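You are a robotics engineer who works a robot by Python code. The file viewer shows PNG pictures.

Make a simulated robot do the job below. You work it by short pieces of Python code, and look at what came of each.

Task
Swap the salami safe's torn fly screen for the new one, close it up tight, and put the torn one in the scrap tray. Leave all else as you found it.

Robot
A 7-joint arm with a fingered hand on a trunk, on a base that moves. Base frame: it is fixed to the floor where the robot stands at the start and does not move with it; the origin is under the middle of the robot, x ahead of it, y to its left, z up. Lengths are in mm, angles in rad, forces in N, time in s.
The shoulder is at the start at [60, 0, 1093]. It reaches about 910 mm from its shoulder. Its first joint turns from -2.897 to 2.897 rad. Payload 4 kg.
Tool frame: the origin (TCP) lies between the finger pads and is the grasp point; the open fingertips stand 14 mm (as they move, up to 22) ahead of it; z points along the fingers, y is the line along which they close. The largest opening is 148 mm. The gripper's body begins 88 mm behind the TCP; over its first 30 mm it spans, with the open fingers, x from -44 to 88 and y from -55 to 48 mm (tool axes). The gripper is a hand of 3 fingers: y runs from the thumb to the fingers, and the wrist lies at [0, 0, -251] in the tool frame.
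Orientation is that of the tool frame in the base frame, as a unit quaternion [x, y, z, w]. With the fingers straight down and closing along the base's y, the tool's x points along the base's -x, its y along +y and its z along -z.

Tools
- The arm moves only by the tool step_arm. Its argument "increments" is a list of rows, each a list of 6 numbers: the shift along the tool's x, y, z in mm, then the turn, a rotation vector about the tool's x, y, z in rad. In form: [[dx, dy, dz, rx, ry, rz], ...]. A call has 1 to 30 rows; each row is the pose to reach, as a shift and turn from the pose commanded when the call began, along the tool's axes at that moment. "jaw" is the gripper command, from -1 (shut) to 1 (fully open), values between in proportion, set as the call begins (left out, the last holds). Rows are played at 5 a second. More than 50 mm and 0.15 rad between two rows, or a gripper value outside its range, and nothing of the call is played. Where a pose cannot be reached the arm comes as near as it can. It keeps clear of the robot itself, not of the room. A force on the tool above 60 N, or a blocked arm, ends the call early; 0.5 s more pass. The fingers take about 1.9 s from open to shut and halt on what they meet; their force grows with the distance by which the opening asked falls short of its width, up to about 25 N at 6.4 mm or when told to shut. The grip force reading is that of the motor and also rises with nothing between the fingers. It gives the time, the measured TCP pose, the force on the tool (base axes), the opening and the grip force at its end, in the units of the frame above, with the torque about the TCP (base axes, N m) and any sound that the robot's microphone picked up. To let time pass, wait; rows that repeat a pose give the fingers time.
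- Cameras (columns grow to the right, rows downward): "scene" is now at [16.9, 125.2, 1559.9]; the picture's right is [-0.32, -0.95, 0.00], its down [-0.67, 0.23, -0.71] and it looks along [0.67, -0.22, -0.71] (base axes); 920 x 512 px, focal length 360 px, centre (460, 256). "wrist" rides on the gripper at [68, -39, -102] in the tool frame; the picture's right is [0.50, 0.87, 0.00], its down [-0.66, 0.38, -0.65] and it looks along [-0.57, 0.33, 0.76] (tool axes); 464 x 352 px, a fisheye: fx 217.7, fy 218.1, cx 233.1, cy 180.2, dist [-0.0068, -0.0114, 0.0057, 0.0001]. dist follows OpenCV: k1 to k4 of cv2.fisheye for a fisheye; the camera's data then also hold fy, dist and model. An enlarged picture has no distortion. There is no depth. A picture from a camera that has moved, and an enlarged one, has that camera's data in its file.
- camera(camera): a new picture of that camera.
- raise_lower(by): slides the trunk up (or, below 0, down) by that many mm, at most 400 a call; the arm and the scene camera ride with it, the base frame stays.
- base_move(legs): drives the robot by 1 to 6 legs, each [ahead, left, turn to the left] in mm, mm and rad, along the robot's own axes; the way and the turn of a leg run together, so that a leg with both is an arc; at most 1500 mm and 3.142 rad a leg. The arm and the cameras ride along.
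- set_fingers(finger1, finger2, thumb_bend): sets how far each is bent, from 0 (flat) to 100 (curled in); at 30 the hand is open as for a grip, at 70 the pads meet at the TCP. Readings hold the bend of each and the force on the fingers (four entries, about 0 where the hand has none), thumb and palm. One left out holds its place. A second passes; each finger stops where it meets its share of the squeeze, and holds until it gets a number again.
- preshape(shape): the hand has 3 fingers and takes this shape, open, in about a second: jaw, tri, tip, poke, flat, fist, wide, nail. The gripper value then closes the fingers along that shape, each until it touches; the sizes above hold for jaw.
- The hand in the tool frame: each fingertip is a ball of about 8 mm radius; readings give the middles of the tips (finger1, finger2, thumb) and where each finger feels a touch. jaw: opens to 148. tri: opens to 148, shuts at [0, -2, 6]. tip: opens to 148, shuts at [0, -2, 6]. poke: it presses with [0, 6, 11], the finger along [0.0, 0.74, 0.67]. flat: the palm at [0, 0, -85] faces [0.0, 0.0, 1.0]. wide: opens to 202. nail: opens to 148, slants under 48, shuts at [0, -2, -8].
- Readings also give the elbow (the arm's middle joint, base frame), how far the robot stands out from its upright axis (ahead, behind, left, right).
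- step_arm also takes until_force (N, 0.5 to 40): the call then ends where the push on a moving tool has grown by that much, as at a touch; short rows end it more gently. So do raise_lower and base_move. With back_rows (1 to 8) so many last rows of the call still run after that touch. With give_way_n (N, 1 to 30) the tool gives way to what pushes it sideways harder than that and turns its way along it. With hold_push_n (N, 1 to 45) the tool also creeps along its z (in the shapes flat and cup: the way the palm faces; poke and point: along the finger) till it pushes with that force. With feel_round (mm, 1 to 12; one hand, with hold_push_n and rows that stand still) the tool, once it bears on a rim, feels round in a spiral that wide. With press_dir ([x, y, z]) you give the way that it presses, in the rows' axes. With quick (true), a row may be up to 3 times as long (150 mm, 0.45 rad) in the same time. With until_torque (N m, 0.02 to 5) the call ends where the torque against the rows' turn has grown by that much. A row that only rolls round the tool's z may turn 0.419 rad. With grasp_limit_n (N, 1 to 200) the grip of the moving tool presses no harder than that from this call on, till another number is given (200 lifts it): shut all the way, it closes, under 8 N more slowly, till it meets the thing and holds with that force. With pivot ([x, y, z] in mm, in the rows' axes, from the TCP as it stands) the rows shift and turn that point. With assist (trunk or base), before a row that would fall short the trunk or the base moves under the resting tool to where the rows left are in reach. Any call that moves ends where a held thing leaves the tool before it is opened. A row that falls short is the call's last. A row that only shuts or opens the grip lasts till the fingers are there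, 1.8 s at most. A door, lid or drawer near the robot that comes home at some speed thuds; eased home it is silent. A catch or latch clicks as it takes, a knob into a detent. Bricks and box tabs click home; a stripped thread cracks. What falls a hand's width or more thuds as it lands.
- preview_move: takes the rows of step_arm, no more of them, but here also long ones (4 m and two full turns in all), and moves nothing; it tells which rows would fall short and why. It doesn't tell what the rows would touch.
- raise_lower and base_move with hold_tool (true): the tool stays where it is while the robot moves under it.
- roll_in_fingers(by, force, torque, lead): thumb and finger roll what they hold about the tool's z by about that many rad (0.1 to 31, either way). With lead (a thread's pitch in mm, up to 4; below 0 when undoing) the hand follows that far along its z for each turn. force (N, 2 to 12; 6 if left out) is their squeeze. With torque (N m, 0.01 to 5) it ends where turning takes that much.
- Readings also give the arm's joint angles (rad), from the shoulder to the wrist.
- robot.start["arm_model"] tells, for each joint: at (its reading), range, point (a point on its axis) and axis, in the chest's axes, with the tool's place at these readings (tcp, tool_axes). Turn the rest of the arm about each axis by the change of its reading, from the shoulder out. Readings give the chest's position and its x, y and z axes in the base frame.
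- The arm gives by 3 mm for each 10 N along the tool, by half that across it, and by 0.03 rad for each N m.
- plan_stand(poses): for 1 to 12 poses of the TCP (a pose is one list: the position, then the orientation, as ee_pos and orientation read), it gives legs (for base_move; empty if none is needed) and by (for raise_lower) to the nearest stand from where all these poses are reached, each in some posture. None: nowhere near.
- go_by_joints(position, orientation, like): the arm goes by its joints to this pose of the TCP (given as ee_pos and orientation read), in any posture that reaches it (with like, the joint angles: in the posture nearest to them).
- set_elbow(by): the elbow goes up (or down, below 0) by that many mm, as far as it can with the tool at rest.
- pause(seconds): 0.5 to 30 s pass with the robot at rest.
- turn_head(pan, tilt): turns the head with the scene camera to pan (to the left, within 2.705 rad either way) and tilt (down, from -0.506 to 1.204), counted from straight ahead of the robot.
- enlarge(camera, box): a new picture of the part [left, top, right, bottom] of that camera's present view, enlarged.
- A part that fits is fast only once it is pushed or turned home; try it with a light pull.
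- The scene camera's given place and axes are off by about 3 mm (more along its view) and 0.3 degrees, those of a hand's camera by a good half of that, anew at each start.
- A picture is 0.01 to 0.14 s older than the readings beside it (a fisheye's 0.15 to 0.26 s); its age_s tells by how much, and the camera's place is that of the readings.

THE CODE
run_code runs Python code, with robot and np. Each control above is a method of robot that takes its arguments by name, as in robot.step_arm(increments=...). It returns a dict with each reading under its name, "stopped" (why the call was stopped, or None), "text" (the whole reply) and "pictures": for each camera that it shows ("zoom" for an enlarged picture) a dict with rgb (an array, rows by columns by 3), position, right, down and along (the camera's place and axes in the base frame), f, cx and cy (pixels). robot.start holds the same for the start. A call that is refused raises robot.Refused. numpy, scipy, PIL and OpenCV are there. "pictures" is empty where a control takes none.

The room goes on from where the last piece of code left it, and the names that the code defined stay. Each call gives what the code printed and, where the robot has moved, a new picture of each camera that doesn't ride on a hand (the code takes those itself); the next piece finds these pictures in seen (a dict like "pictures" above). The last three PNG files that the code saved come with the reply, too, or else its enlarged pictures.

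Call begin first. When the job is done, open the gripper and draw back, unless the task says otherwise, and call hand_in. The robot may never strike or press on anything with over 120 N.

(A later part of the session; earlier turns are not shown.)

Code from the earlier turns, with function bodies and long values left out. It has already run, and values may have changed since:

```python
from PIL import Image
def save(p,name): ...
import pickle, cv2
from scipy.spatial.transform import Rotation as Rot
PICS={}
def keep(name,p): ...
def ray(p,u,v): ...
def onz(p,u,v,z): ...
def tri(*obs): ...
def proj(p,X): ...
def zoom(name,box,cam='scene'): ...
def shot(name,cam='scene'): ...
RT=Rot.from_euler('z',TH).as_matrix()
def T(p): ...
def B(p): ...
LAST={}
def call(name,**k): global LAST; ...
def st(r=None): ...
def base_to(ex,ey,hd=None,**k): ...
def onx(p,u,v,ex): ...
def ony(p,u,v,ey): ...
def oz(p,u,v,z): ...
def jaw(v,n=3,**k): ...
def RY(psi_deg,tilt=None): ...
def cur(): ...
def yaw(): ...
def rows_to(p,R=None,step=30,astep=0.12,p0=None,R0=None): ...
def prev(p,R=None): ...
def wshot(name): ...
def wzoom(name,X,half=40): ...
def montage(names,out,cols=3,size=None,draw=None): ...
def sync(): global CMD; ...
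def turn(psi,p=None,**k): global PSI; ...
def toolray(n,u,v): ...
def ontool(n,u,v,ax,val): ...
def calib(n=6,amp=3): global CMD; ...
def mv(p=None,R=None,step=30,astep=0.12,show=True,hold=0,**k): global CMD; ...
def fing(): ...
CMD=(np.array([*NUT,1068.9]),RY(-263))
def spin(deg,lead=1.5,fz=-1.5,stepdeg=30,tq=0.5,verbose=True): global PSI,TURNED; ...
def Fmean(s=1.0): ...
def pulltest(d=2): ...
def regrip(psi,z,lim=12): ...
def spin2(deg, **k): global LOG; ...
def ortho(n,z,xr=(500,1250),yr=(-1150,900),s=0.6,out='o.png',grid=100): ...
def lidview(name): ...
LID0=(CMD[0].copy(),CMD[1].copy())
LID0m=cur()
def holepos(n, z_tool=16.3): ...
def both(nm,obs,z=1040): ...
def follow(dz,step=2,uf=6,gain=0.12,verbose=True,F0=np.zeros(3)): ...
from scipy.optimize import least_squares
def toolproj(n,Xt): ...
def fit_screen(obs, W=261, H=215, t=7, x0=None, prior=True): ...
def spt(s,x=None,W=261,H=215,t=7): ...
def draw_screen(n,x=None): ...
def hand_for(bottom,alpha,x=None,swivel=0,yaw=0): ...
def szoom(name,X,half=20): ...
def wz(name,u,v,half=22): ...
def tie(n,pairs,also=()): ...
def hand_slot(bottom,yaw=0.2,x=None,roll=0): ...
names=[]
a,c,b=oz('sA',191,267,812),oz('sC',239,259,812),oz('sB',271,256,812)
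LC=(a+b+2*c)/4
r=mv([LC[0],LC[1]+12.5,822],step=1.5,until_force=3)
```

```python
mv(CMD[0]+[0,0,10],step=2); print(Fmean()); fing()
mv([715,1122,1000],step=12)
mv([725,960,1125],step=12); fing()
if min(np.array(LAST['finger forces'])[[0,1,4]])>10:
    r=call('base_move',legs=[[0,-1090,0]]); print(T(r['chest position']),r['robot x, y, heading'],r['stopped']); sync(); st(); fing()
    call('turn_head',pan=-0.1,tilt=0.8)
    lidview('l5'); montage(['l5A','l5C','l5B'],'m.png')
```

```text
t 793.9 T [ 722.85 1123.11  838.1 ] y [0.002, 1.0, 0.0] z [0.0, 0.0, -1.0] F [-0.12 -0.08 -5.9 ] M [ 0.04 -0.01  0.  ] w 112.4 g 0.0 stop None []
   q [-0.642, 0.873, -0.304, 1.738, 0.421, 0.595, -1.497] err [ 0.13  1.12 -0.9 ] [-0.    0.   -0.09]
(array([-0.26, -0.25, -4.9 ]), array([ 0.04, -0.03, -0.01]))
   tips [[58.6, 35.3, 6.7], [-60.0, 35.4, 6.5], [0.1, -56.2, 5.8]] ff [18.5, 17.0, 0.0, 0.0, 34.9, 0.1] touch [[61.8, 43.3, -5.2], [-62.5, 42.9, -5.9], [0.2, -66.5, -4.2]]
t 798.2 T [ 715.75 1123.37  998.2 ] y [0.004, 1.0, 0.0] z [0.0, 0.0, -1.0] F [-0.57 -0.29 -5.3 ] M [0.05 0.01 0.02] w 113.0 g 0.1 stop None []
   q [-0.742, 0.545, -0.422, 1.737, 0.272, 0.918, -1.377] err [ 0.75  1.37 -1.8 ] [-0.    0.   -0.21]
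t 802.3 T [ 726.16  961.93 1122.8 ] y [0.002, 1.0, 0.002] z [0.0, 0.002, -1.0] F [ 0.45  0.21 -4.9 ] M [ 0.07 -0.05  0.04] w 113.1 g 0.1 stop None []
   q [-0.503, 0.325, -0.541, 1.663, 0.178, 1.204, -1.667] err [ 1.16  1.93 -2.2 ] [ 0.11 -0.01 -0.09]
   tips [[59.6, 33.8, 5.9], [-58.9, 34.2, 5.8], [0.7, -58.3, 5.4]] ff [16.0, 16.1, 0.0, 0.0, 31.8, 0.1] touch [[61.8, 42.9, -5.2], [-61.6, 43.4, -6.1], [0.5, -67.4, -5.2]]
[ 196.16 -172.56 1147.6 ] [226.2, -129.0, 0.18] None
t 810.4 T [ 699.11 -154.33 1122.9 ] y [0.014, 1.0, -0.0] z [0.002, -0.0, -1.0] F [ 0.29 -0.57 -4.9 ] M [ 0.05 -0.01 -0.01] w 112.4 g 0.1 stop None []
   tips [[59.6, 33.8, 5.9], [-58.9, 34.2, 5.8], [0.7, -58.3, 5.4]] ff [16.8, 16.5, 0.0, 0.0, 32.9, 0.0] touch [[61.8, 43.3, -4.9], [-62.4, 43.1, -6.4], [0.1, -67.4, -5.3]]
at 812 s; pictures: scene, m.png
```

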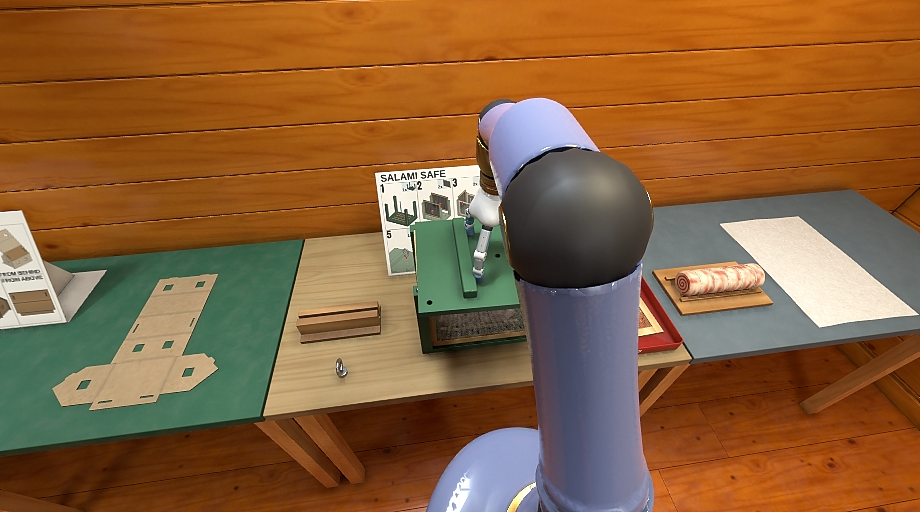

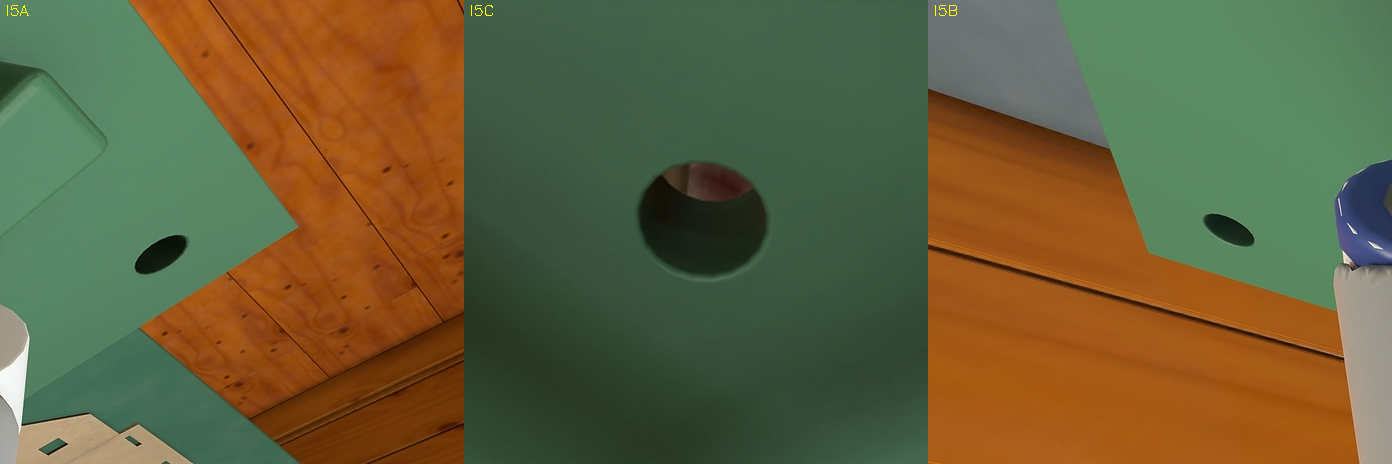

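```python
Ms=[]
for n,p in PICS.items():
    if 'tool' in p and p['rgb'].shape[1]==464:
        P,R=p['tool']; Rc=RT.T@np.stack([p['right'],p['down'],p['along']],1)
        Ms.append(np.r_[R.T@(T(p['position'])-P),Rot.from_matrix(R.T@Rc).as_rotvec()])
Ms=np.array(Ms); CM=np.median(Ms,0); print(len(Ms),CM,Ms.std(0)[:3],np.degrees(Ms.std(0)[3:]))
RC=Rot.from_rotvec(CM[3:]).as_matrix()
def handray(n,u,v):
    p=PICS[n]; d=RC@np.array([(u-p['cx'])/p['f'],(v-p['cy'])/p['f'],1]); return CM[:3],d/np.linalg.norm(d)
def fit_lid(obs):
    def f(x):
        e=[]
        for n,X,u,v in obs:
            o,d=handray(n,u,v); w=x[:3]+Rot.from_rotvec(x[3:]).apply(X)-o; e+=list(w-d*(w@d))
        return e
    r=least_squares(f,[0,-12,16,0,0,0]); print('lid centre in tool',r.x[:3],'rot',np.degrees(r.x[3:]),'res',np.linalg.norm(r.fun.reshape(-1,3),axis=1)); return r.x
ref=[('l0A',(100,140,0),160,259),('l0C',(0,0,0),222,233),('l0B',(-100,-140,0),290,237),('l0A',(120,160,0),298,231),('l0B',(-120,-160,0),210,260)]
now=[('l5A',(100,140,0),161,254.5),('l5C',(0,0,0),239.5,221),('l5B',(-100,-140,0),300.5,229.5),('l5A',(120,160,0),298,227),('l5B',(-120,-160,0),221,252)]
for oo in (ref,now):
    print([ (lambda o,d:(o+d*(16.5-o[2])/d[2])[:2].round(1).tolist())(*handray(n,u,v)) for n,X,u,v in oo])
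P,R=cur(); wzoom('l5D',P+R@[-120,148,17],25); Image.fromarray(PICS['l5D']['rgb']).save('d.png'); wshot('w39'); print(LID0,LID0m)
```

```text
107 [  67.5   -39.15 -102.64   -0.64   -0.37    1.  ] [0.82 0.9  0.92] [0.09 0.08 0.09]
[[98.8, 127.1], [0.0, -12.8], [-97.7, -150.5], [118.5, 147.0], [-117.1, -169.6]]
[[100.1, 124.9], [2.2, -12.9], [-94.4, -149.4], [119.4, 144.7], [-113.5, -168.4]]
(array([ 781.8, -130. , 1069. ]), array([[-1., -0.,  0.],
       [-0.,  1.,  0.],
       [ 0., -0., -1.]])) (array([ 781.44, -130.46, 1068.8 ]), array([[-1., -0., -0.],
       [-0.,  1., -0.],
       [ 0., -0., -1.]]))
at 815 s; pictures: scene, d.png, w39.png
```

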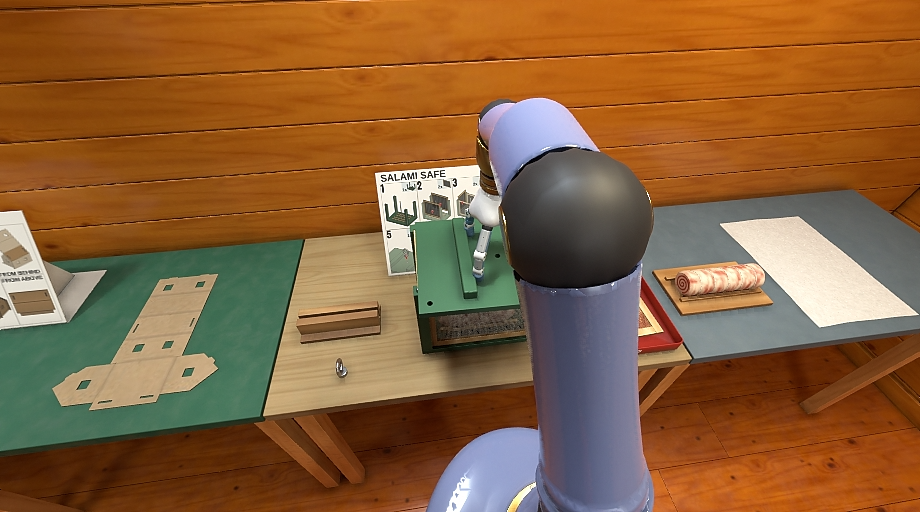

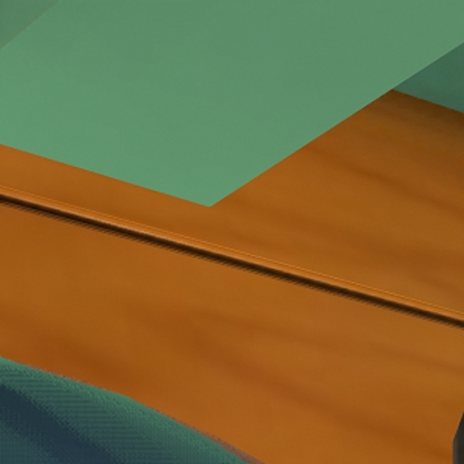

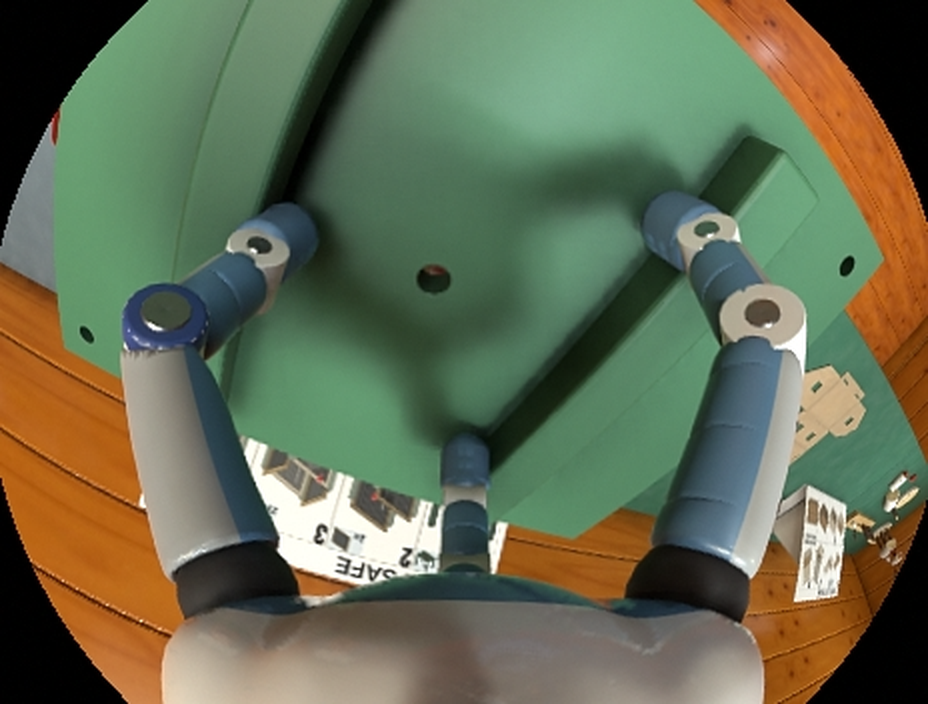

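```python
xn=fit_lid(now+[('l5D',(-120,160,0),211,207)])
def fit_lid_level(obs,rxy):
    def f(y):
        x=np.r_[y[:3],rxy,y[3]]; e=[]
        for n,X,u,v in obs:
            o,d=handray(n,u,v); w=x[:3]+Rot.from_rotvec(x[3:]).apply(X)-o; e+=list(w-d*(w@d))
        return e
    r=least_squares(f,[0,-12,16,0]); print('level fit',r.x[:3],np.degrees(r.x[3]),np.linalg.norm(r.fun.reshape(-1,3),axis=1)); return r.x
yr=fit_lid_level(ref,[0,0]); yn=fit_lid_level(now,[0,0])
P0,R0=LID0m; print('ref lid centre world',P0+R0@yr[:3],'hand yaw',np.degrees(np.arctan2(-R0[0,1],R0[1,1])))
mv([783,-130,1110],RY(0.2),step=10)
calib(amp=2)
```

```text
lid centre in tool [  0.81 -12.18  19.3 ] rot [-0.49 -0.32  0.07] res [0.05 0.22 0.24 0.28 0.14 0.37]
level fit [ -0.54 -11.71  17.96] 0.16955012286253643 [0.37 0.79 0.22 0.36 0.58]
level fit [  1.03 -11.82  19.34] 0.17084707008812128 [0.29 0.64 0.17 0.3  0.51]
ref lid centre world [ 782.   -142.2  1050.86] hand yaw 0.1340870848078169
t 818.8 T [ 782.36 -130.45 1109.2 ] y [-0.005, 1.0, 0.003] z [-0.006, 0.003, -1.0] F [-0.09  0.53 -4.5 ] M [ 0.07 -0.04 -0.03] w 113.0 g 0.2 stop None []
   q [-0.401, 0.599, -0.471, 1.292, 0.271, 1.321, -1.674] err [-0.64 -0.45 -0.8 ] [0.15 0.33 0.06]
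calib mean [ 0.31 -0.01 -1.67] [0.17 0.37 0.14] sd [0.52 0.47 0.22] [0.05 0.08 0.05]
at 824 s; pictures: scene
```

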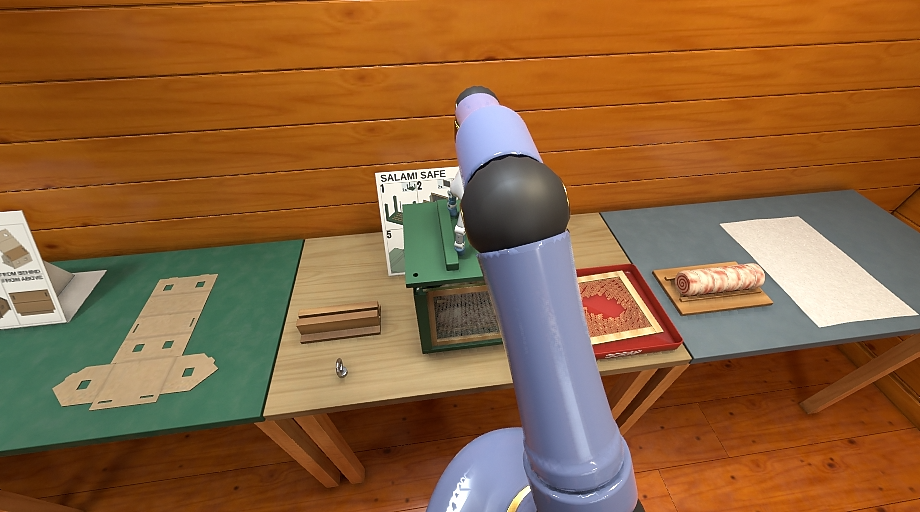

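```python
mv([783.1,-130.4,1098],RY(0.2),step=3,until_force=3); F0=Fmean()[0]; print(F0)
r=mv([783.1,-130.4,1083],step=1,until_force=2.5); print(Fmean())
lidview('l6'); montage(['l6A','l6C','l6B'],'m.png'); szoom('aL',[682,-3,1048]); Image.fromarray(PICS['aL']['rgb']).save('aL.png')
```

```text
t 827.6 T [ 782.7  -131.23 1097.8 ] y [-0.007, 1.0, 0.002] z [0.002, 0.002, -1.0] F [ 0.02 -0.41 -6.3 ] M [ 0.09 -0.03  0.  ] w 112.9 g 0.0 stop None []
   q [-0.398, 0.597, -0.461, 1.325, 0.269, 1.278, -1.676] err [-0.4  -0.83 -0.2 ] [ 0.1  -0.13  0.17]
[-0.34 -0.64 -5.4 ]
t 831.9 T [ 782.76 -129.51 1083.9 ] y [-0.007, 1.0, 0.002] z [0.002, 0.002, -1.0] F [ 0.55  0.19 -5.8 ] M [0.07 0.03 0.04] w 113.7 g 0.1 stop None []
   q [-0.396, 0.607, -0.452, 1.351, 0.272, 1.239, -1.679] err [-0.34  0.89  0.9 ] [ 0.1  -0.13  0.17]
(array([-0.7 ,  0.56, -5.9 ]), array([ 0.06, -0.04, -0.02]))
at 834 s; pictures: scene, m.png, aL.png
```

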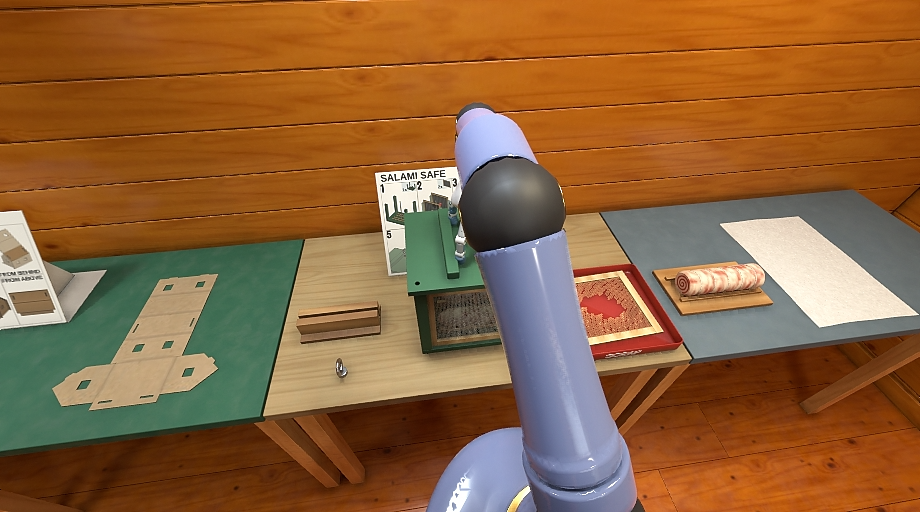

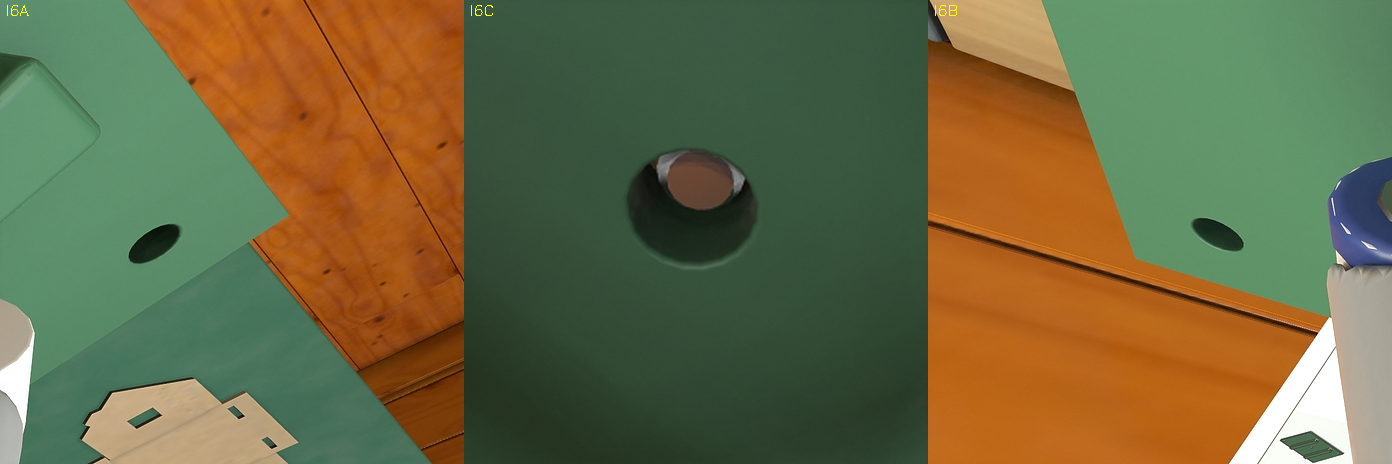

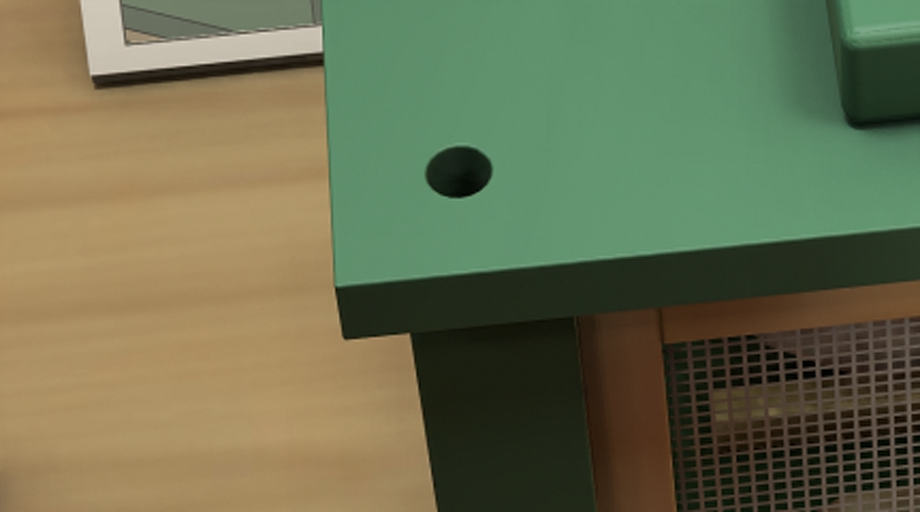

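```python
r=mv([783.1,-130.4,1066],step=0.8,until_force=4.5); print(Fmean()); fing()
lidview('l7'); montage(['l7A','l7C','l7B'],'m.png'); szoom('aL',[682,-3,1048]); Image.fromarray(PICS['aL']['rgb']).save('aL.png')
```

```text
t 839.9 T [ 783.09 -129.37 1072.9 ] y [-0.004, 1.0, 0.008] z [-0.017, 0.008, -1.0] F [ 0.76 -0.77  2.1 ] M [0.14 0.47 0.07] w 112.9 g 0.0 stop stopped in row 19: the force on the tool changed by as much as was asked; the commanded pose now lies on the row's line, as far along as the tool got []
   q [-0.403, 0.635, -0.473, 1.344, 0.297, 1.248, -1.695] err [-0.01  1.03  0.  ] [0.45 0.99 0.06]
(array([ 1.21, -0.56,  1.8 ]), array([0.42, 0.41, 0.07]))
   tips [[58.4, 34.9, 6.0], [-60.2, 34.3, 5.9], [0.7, -58.3, 5.4]] ff [15.5, 17.7, 0.1, 0.1, 31.3, 0.0] touch [[61.1, 43.0, -2.8], [-61.3, 42.4, -4.2], [0.0, -67.2, -4.2]]
at 842 s; pictures: scene, m.png, aL.png
```

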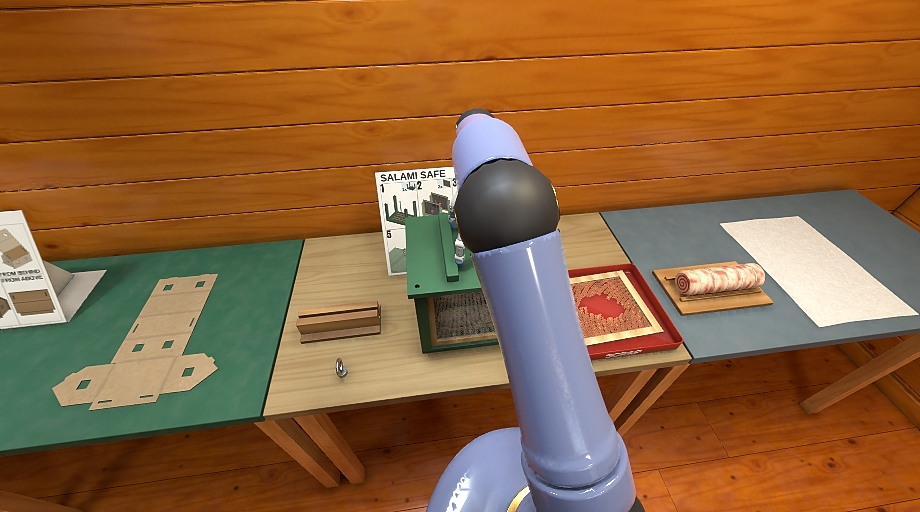

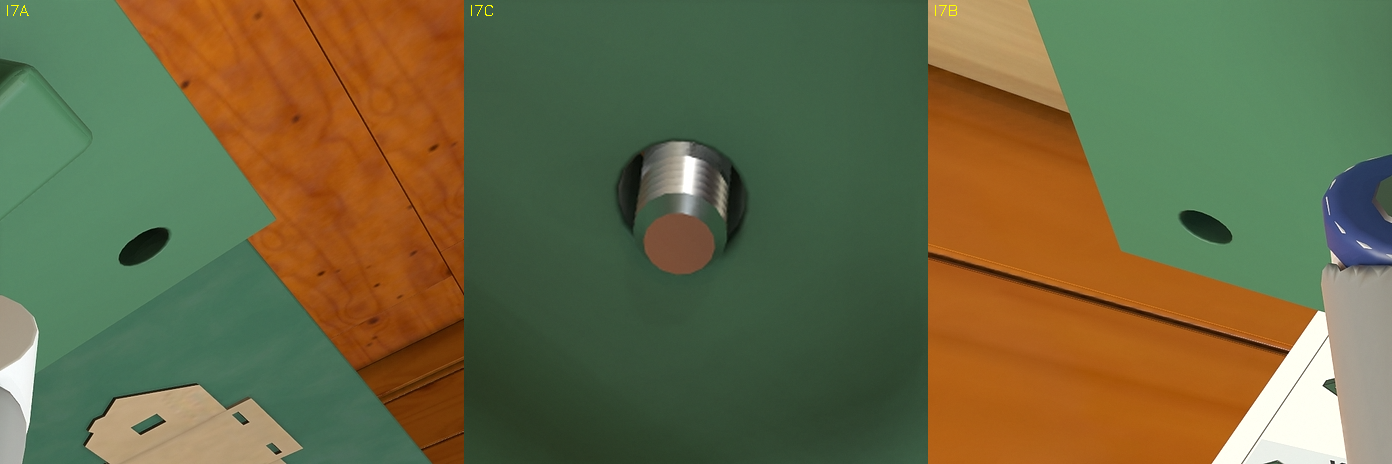

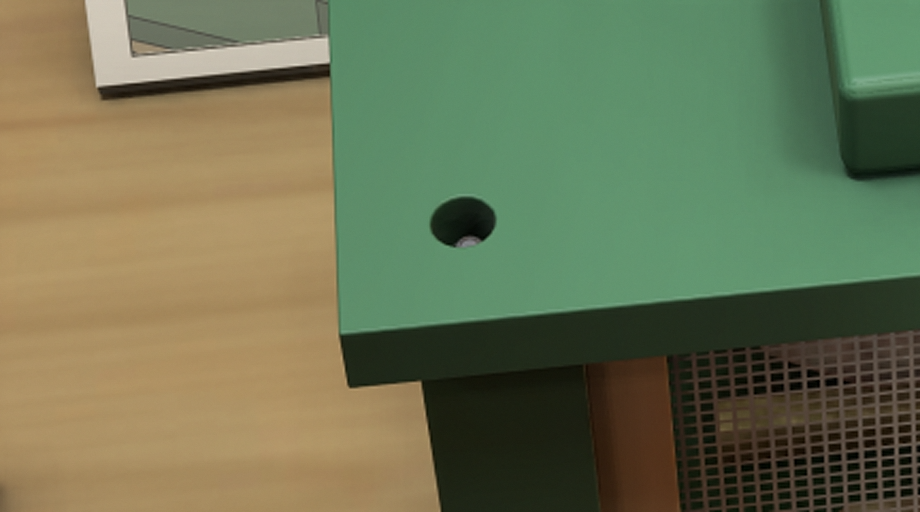

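```python
jaw(0.2,5); fing()
mv([783,-130,1130],RY(0),step=10)
jaw(1,4); PSI=0
names=[]
for psi in [60,0,-120,-240]:
    turn(psi,[787,-143,1160],show=False); call('pause',seconds=0.6)
    for nm,X in (('A',[686.5,-3.5,1051]),('C',[782,-142.4,1056]),('B',[887.6,-283.2,1051])):
        if (psi,nm) in [(60,'A'),(-240,'A'),(-120,'B'),(60,'C'),(0,'C'),(-120,'C'),(-240,'C')] and wzoom(f't{nm}{psi}',X,30) is not None: names.append(f't{nm}{psi}')
montage(['tA60','tA-240','tB-120','hA60','hA-240','hB-120'],'m1.png',cols=3); montage([n for n in names if 'C' in n],'m2.png',cols=4)
```

```text
tips [[44.6, 26.3, 5.8], [-44.9, 26.3, 6.1], [-0.1, -51.8, 6.1]] ff [0.0, 0.0, 0.1, 0.0, 0.0, 0.0] touch None
t 846.7 T [ 783.31 -131.26 1130.9 ] y [-0.0, 1.0, -0.002] z [0.002, -0.002, -1.0] F [-0.54  0.83 -0.4 ] M [0.02 0.01 0.02] w 89.0 g 0.1 stop None []
   q [-0.401, 0.579, -0.478, 1.25, 0.258, 1.37, -1.662] err [ 0.31 -1.26  0.9 ] [-0.13 -0.1   0.02]
at 861 s; pictures: scene, m1.png, m2.png
```

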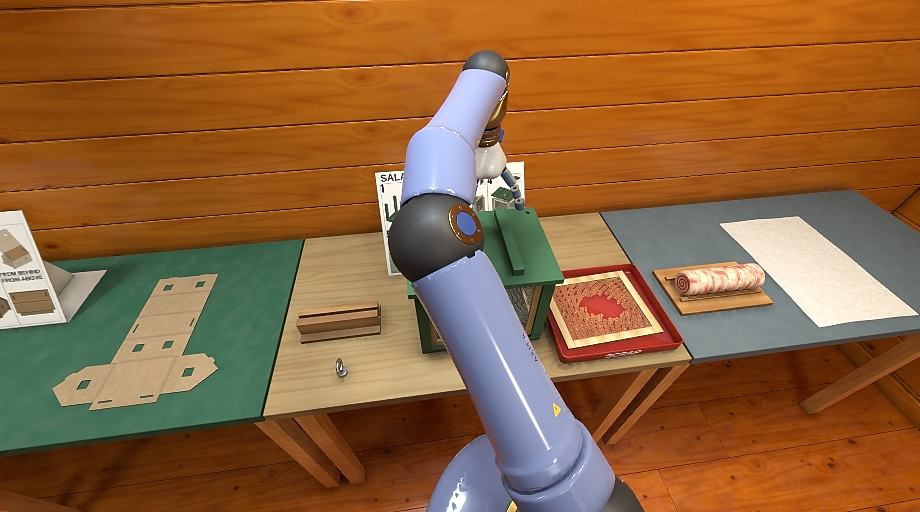

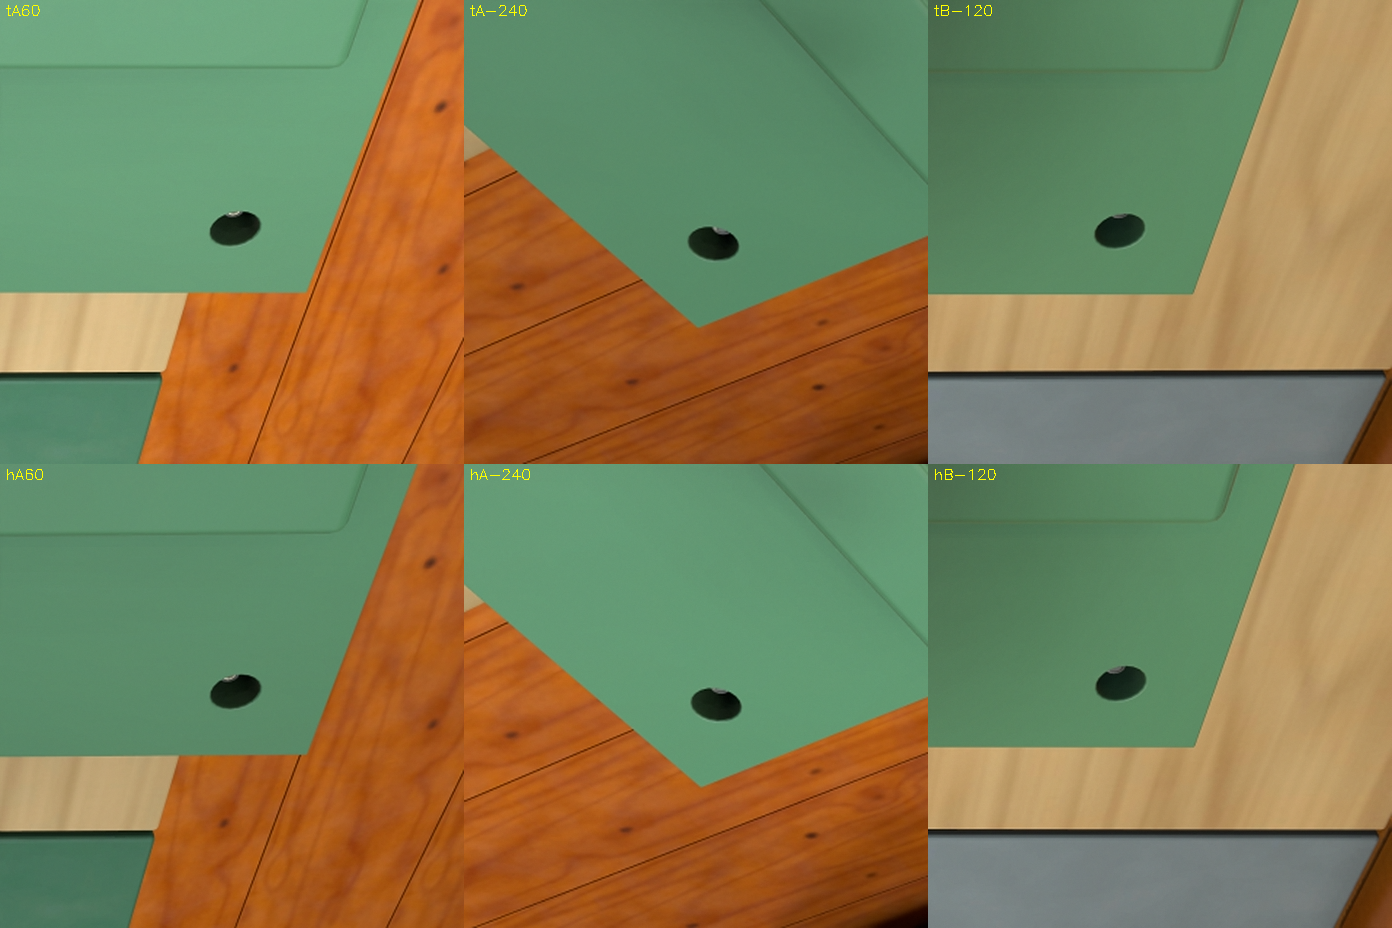

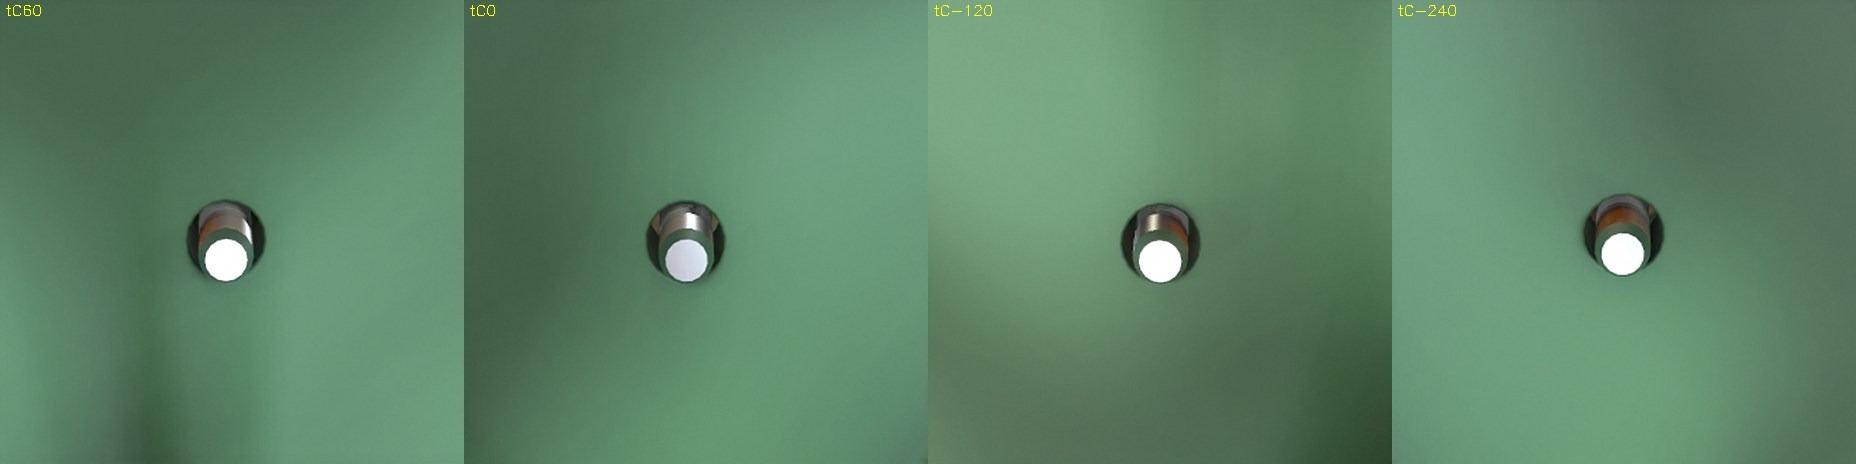

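```python
both('rod',[('tC60',226,260),('tC0',222,260.5),('tC-120',232,261),('tC-240',230.5,254)],1060)
turn(-100,[700,-100,1160],show=False)
turn(20,[650,200,1130],show=False,jaw=-0.2)
prev([650,200,817])
mv([650,200,900],step=20); calib(amp=2); call('pause',seconds=0.5)
wzoom('u0',[650,200,820],30)
turn(-70,[650,200,900],show=False); call('pause',seconds=0.5); wzoom('u1',[650,200,820],30)
turn(-160,[650,200,900],show=False); call('pause',seconds=0.5); wzoom('u2',[650,200,820],30)
montage(['u0','u1','u2'],'m.png')
```

```text
rod [ 782.3  -142.82 1060.07] [0.3, 0.6, 0.5, 0.4] | on z: [[782.5, -142.6], [782.4, -143.5], [781.8, -142.8], [782.4, -142.4]]
every row is in reach
fingertips at the last pose, as now bent (base frame): [[560.0, 329.0, 812.0], [615.0, 362.0, 812.0], [618.0, 297.0, 812.0]]
t 871.6 T [652.56 199.37 898.  ] y [-0.337, 0.942, -0.005] z [0.004, -0.004, -1.0] F [0.24 0.15 1.  ] M [-0.   -0.02  0.01] w 59.0 g 0.0 stop None []
   q [-0.969, 0.881, -0.284, 1.443, 0.284, 0.855, -1.349] err [ 2.56 -0.63 -2.  ] [-0.21 -0.25 -0.33]
calib mean [ 1.81  0.19 -2.58] [-0.21 -0.34 -0.33] sd [1.26 1.01 0.62] [0.   0.04 0.  ]
at 883 s; pictures: scene, m.png
```

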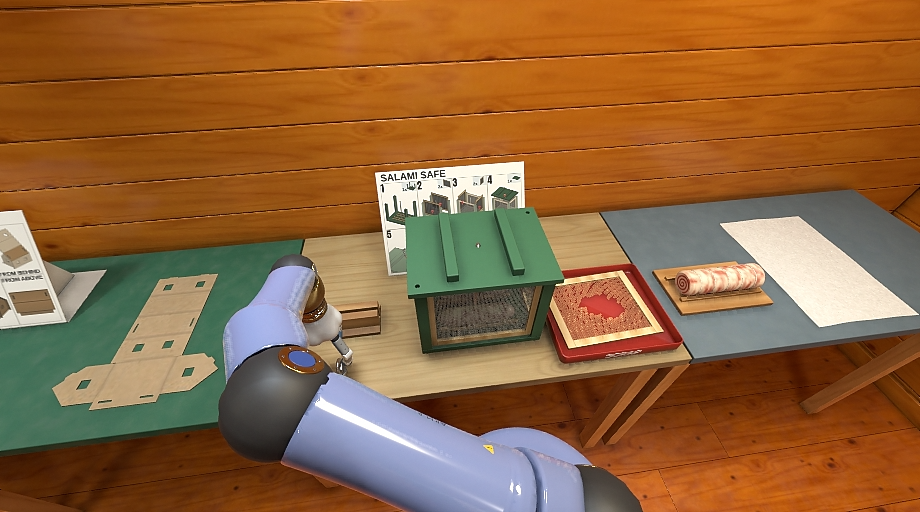

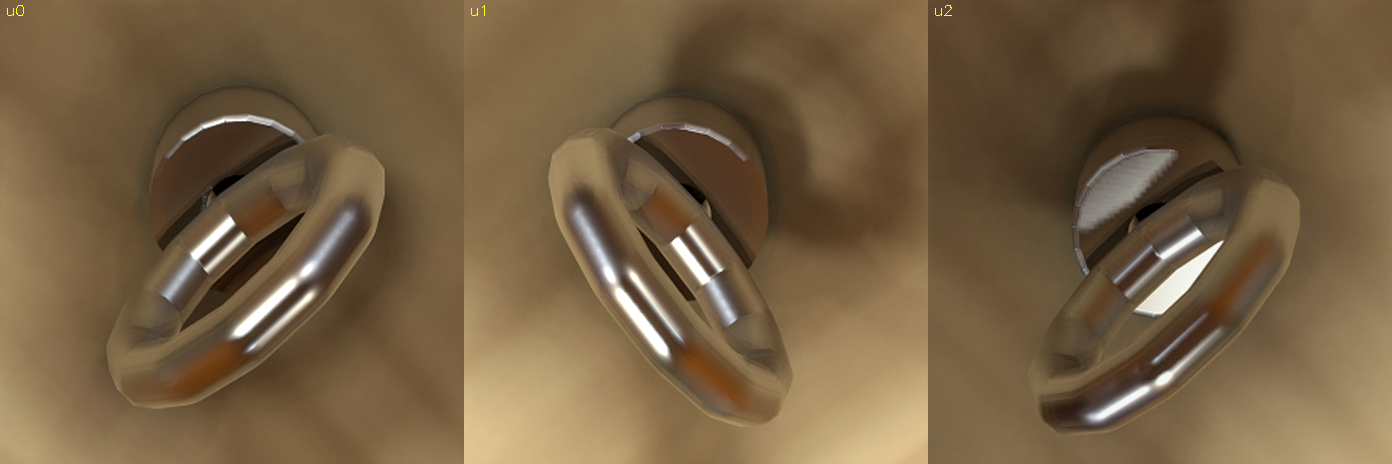

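```python
oo=[('u0',239,203),('u1',214,210),('u2',233,233)]
both('collar',oo,812)
N2=T(tri(*oo)[0])[:2]
a,b=oz('u0',372,158,834),oz('u0',120,378,834); c,d=oz('u1',104,150,834),oz('u1',316,405,834)
ang=[np.degrees(np.arctan2(*(a-b)[[1,0]]))%180,np.degrees(np.arctan2(*(c-d)[[1,0]]))%180]; print(ang)
psi=np.mean(ang)%60
if psi>45: psi-=60
print(psi)
turn(psi,[*N2,900],show=False)
mv([*N2,835],step=10,until_force=3)
r=mv([*N2,810],step=1.5,until_force=3); fing()
mv(CMD[0]+[0,0,0.8],show=False); ZN=CMD[0][2]
jaw(-1,10,grasp_limit_n=6); st(); fing()
jaw(-1,5,grasp_limit_n=14); st(); fing()
wshot('w40');
```

```text
collar [647.82 198.86 810.46] [0.4, 0.6, 0.4] | on z: [[647.6, 198.8], [646.8, 199.1], [648.6, 199.2]]
[np.float64(2.660029454895181), np.float64(178.48752564480725)]
30.573777549851215
t 891.5 T [648.69 198.95 835.8 ] y [-0.508, 0.862, -0.001] z [0.002, 0.0, -1.0] F [-0.96  0.3   0.2 ] M [ 0.03 -0.03 -0.06] w 59.0 g 0.1 stop None []
   q [-0.932, 0.986, -0.223, 1.445, 0.276, 0.74, -1.531] err [0.87 0.09 0.8 ] [ 0.02 -0.11 -0.07]
t 895.4 T [646.1  198.78 815.6 ] y [-0.508, 0.862, -0.001] z [0.002, 0.0, -1.0] F [0.12 0.08 1.8 ] M [ 0.01 -0.    0.02] w 58.7 g 0.1 stop stopped in row 17: the force on the tool changed by as much as was asked; the commanded pose now lies on the row's line, as far along as the tool got []
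   q [-0.925, 1.028, -0.208, 1.436, 0.276, 0.703, -1.529] err [-1.72 -0.09  0.  ] [ 0.02 -0.11 -0.07]
   tips [[33.0, 17.9, 5.7], [-31.8, 18.9, 6.3], [0.7, -37.6, 6.1]] ff [0.6, 0.7, 0.0, 0.0, 0.0, 0.0] touch [[31.1, 20.2, 14.8], [-32.5, 18.7, 15.8], None]
t 899.4 T [647.28 199.04 816.7 ] y [-0.508, 0.862, -0.003] z [0.002, -0.002, -1.0] F [-0.64  0.34  0.1 ] M [-0.01  0.    0.  ] w 16.9 g 4.3 stop None []
   tips [[15.8, 8.6, 5.0], [-14.8, 8.6, 5.7], [0.6, -15.8, 6.5]] ff [3.4, 4.8, 0.0, 0.0, 4.6, 0.0] touch [[9.6, 6.2, 6.0], [-10.7, 5.4, 5.8], [-1.3, -11.1, 5.7]]
t 900.5 T [647.2  199.16 816.6 ] y [-0.508, 0.862, -0.003] z [0.002, -0.002, -1.0] F [0.86 0.23 0.4 ] M [0.   0.01 0.  ] w 17.8 g 9.3 stop None []
   tips [[15.0, 8.3, 4.8], [-14.8, 8.2, 6.0], [0.6, -15.8, 6.5]] ff [7.7, 10.4, 0.0, 0.0, 10.0, 0.1] touch [[9.8, 6.9, 4.4], [-11.3, 4.5, 6.0], [-1.0, -10.1, 5.6]]
at 901 s; pictures: scene, w40.png
```

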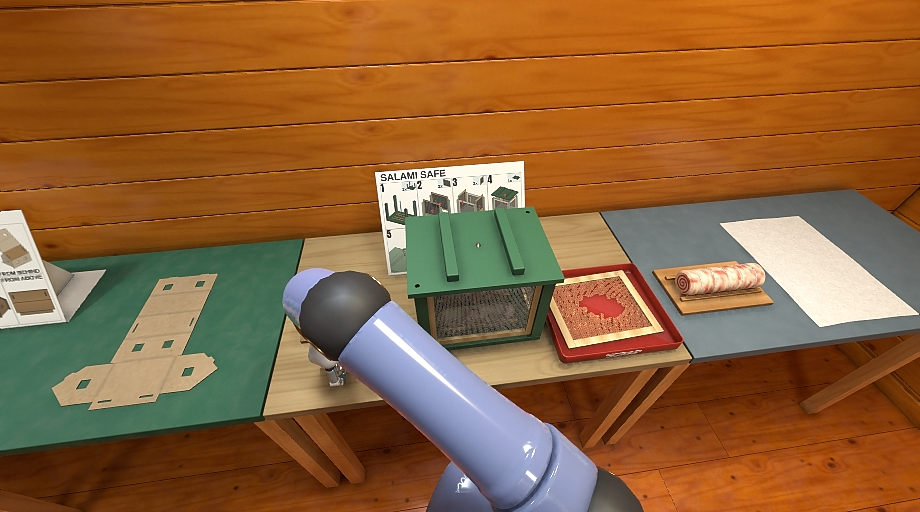

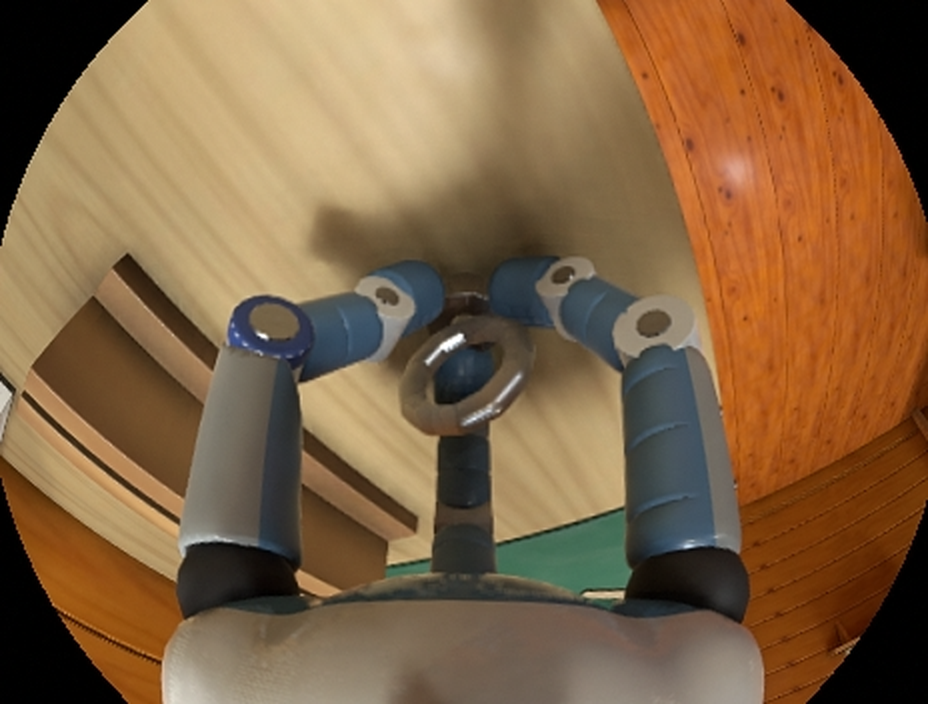

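```python
jaw(-0.25,6); fing()
turn(0.6,[*N2,ZN+1],show=False); mv([*N2,ZN],show=False)
jaw(-1,10,grasp_limit_n=6); st(); fing()
jaw(-1,6,grasp_limit_n=16); st(); fing()
call('pause',seconds=0.5); wz('v0',232,168,55)
mv([*N2,ZN+20],step=4); mv([*N2,1130],step=25)
call('pause',seconds=0.5); wz('v1',232,168,55)
ROD=np.array([782.2,-142.6])
turn(50,[*ROD,1135],step=20)
mv([*ROD,1095],step=8); calib(amp=2); fing()
call('pause',seconds=0.5); wz('v2',232,168,55); montage(['v0','v1','v2'],'m.png')
```

```text
tips [[31.0, 17.4, 6.0], [-31.4, 17.7, 6.1], [0.6, -35.7, 6.0]] ff [0.1, 0.0, 0.0, 0.0, 0.0, 0.0] touch None
t 908.5 T [648.81 199.03 815.4 ] y [-0.018, 1.0, 0.0] z [-0.002, 0.0, -1.0] F [ 0.47 -0.2   0.5 ] M [-0.03  0.03  0.  ] w 19.7 g 5.3 stop None []
   tips [[17.4, 10.1, 4.3], [-13.1, 8.2, 6.4], [0.2, -15.9, 5.8]] ff [3.9, 4.2, 0.0, 0.0, 3.6, 0.0] touch [[12.0, 6.8, 5.4], [-7.1, 5.5, 5.7], [1.8, -9.5, 6.3]]
t 909.8 T [647.82 199.64 815.8 ] y [-0.018, 1.0, 0.0] z [-0.002, 0.0, -1.0] F [0.94 0.11 0.1 ] M [ 0.02 -0.01  0.  ] w 18.7 g 10.7 stop None []
   tips [[17.4, 10.1, 4.3], [-12.1, 7.7, 5.0], [0.2, -14.6, 5.2]] ff [10.2, 10.1, 0.1, 0.0, 8.9, 0.0] touch [[11.8, 8.3, 4.9], [-7.0, 6.4, 5.2], [1.4, -9.8, 4.7]]
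t 911.8 T [646.   197.78 835.8 ] y [-0.018, 1.0, 0.0] z [-0.002, 0.0, -1.0] F [ 0.    0.51 -0.4 ] M [-0.02 -0.03 -0.02] w 18.6 g 16.3 stop None []
   q [-0.99, 0.998, -0.312, 1.45, 0.387, 0.756, -1.091] err [-1.83 -1.08 -0.6 ] [0.01 0.11 0.46]
t 914.7 T [ 648.14  198.76 1129.8 ] y [-0.018, 1.0, 0.0] z [-0.002, 0.0, -1.0] F [-0.39  0.08 -0.2 ] M [-0.04  0.02 -0.03] w 18.9 g 15.5 stop None []
   q [-1.054, 0.62, -0.463, 1.183, 0.267, 1.396, -0.998] err [ 0.32 -0.1  -0.2 ] [0.01 0.11 0.46]
t 919.5 T [ 784.84 -140.57 1135.1 ] y [-0.765, 0.643, 0.003] z [-0.001, 0.004, -1.0] F [ 0.38  0.84 -0.5 ] M [ 0.01 -0.   -0.05] w 18.4 g 16.0 stop None []
   q [-0.325, 0.574, -0.394, 1.22, 0.218, 1.389, -2.524] err [2.64 2.03 0.1 ] [ 0.22  0.08 -0.05]
t 921.0 T [ 783.87 -141.79 1093.9 ] y [-0.767, 0.642, 0.003] z [-0.001, 0.004, -1.0] F [-0.53 -0.09 -1.3 ] M [-0.07  0.01 -0.04] w 18.4 g 15.6 stop None []
   q [-0.325, 0.592, -0.377, 1.319, 0.218, 1.272, -2.534] err [ 1.67  0.81 -1.1 ] [0.22 0.07 0.05]
calib mean [ 2.11 -0.56 -0.7 ] [0.16 0.01 0.15] sd [0.51 0.78 0.75] [0.06 0.05 0.07]
   tips [[17.0, 11.1, 4.9], [-11.1, 9.0, 4.6], [-1.2, -13.8, 5.2]] ff [15.9, 14.8, 0.0, 0.0, 9.9, 0.0] touch [[13.1, 9.4, 5.7], [-6.4, 8.8, 4.5], [1.4, -8.9, 4.9]]
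at 928 s; pictures: scene, m.png
```

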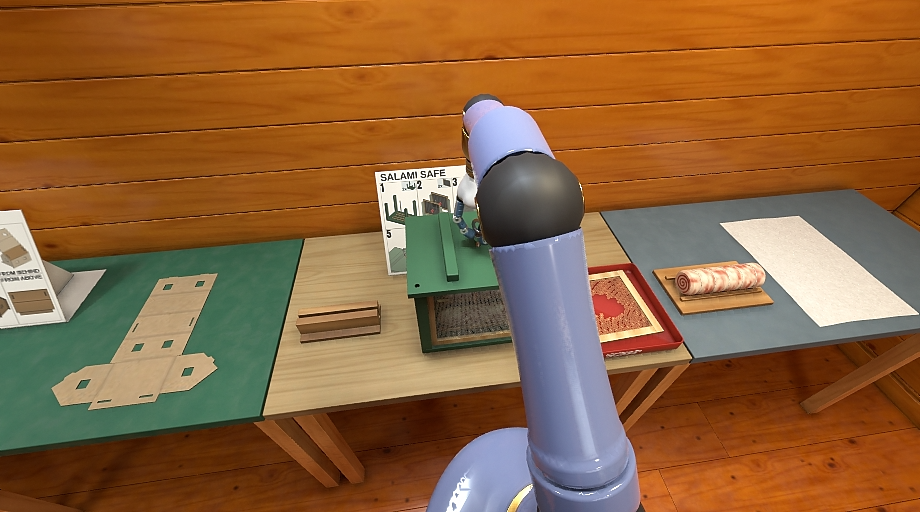

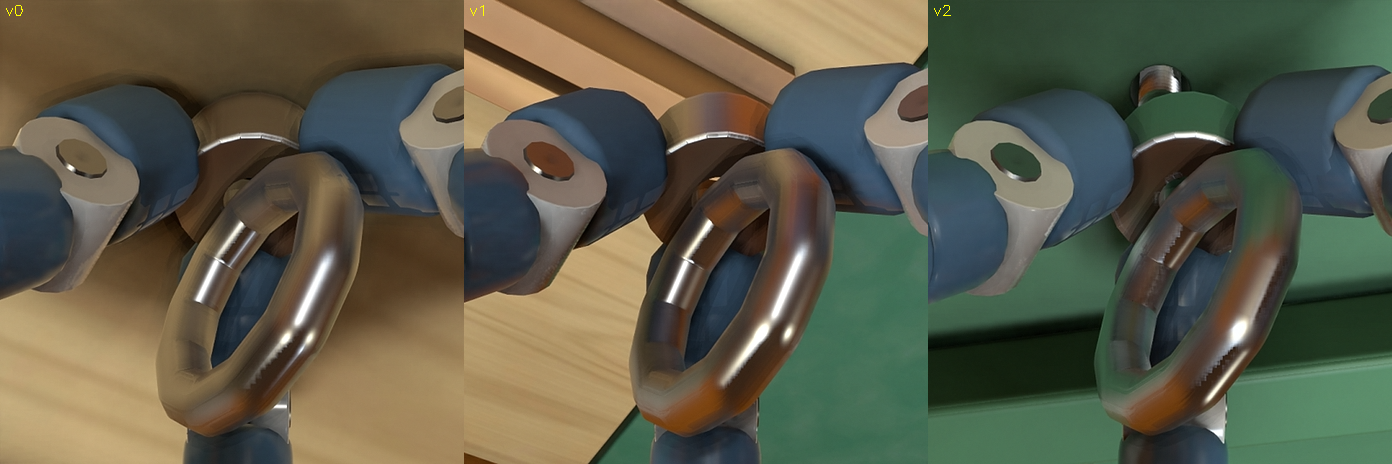

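```python
Image.fromarray(cv2.resize(PICS['v2']['rgb'][40:300,130:390],None,fx=4,fy=4,interpolation=cv2.INTER_CUBIC)).save('d.png')
def hz(n,u,v,z):
    o,d=handray(n,u,v); return o+d*(z-o[2])/d[2]
def circ(P):
    P=np.array(P)[:,:2]; r=least_squares(lambda x:np.hypot(*(P-x[:2]).T)-x[2],[0,0,12]); return r.x,r.fun
for z in (2,4): print(z,circ([hz('v2',u,v,z) for u,v in [(204,151),(222,138),(250,131),(280,132),(304,142),(181,215),(196,239)]]))
print('bottom',circ([hz('v2',u,v,16.4) for u,v in [(200,116),(222,99),(255,91),(285,94),(305,105)]]))
print('hole',hz('v2',231,88,1095-1052), 'cmd',CMD[0],cur()[0])
```

```text
2 (array([ 5.03,  0.68, 11.83]), array([-0.18,  0.1 ,  0.04,  0.1 , -0.11,  0.04,  0.  ]))
4 (array([ 3.84,  1.44, 12.05]), array([-0.18,  0.1 ,  0.04,  0.1 , -0.11,  0.04,  0.  ]))
bottom (array([ 3.91,  1.43, 11.61]), array([ 0.  ,  0.02, -0.07,  0.09, -0.04]))
hole [-0.16 -1.36 43.  ] cmd [ 782.2 -142.6 1095. ] [ 781.37 -142.5  1094.1 ]
at 928 s; pictures: d.png
```

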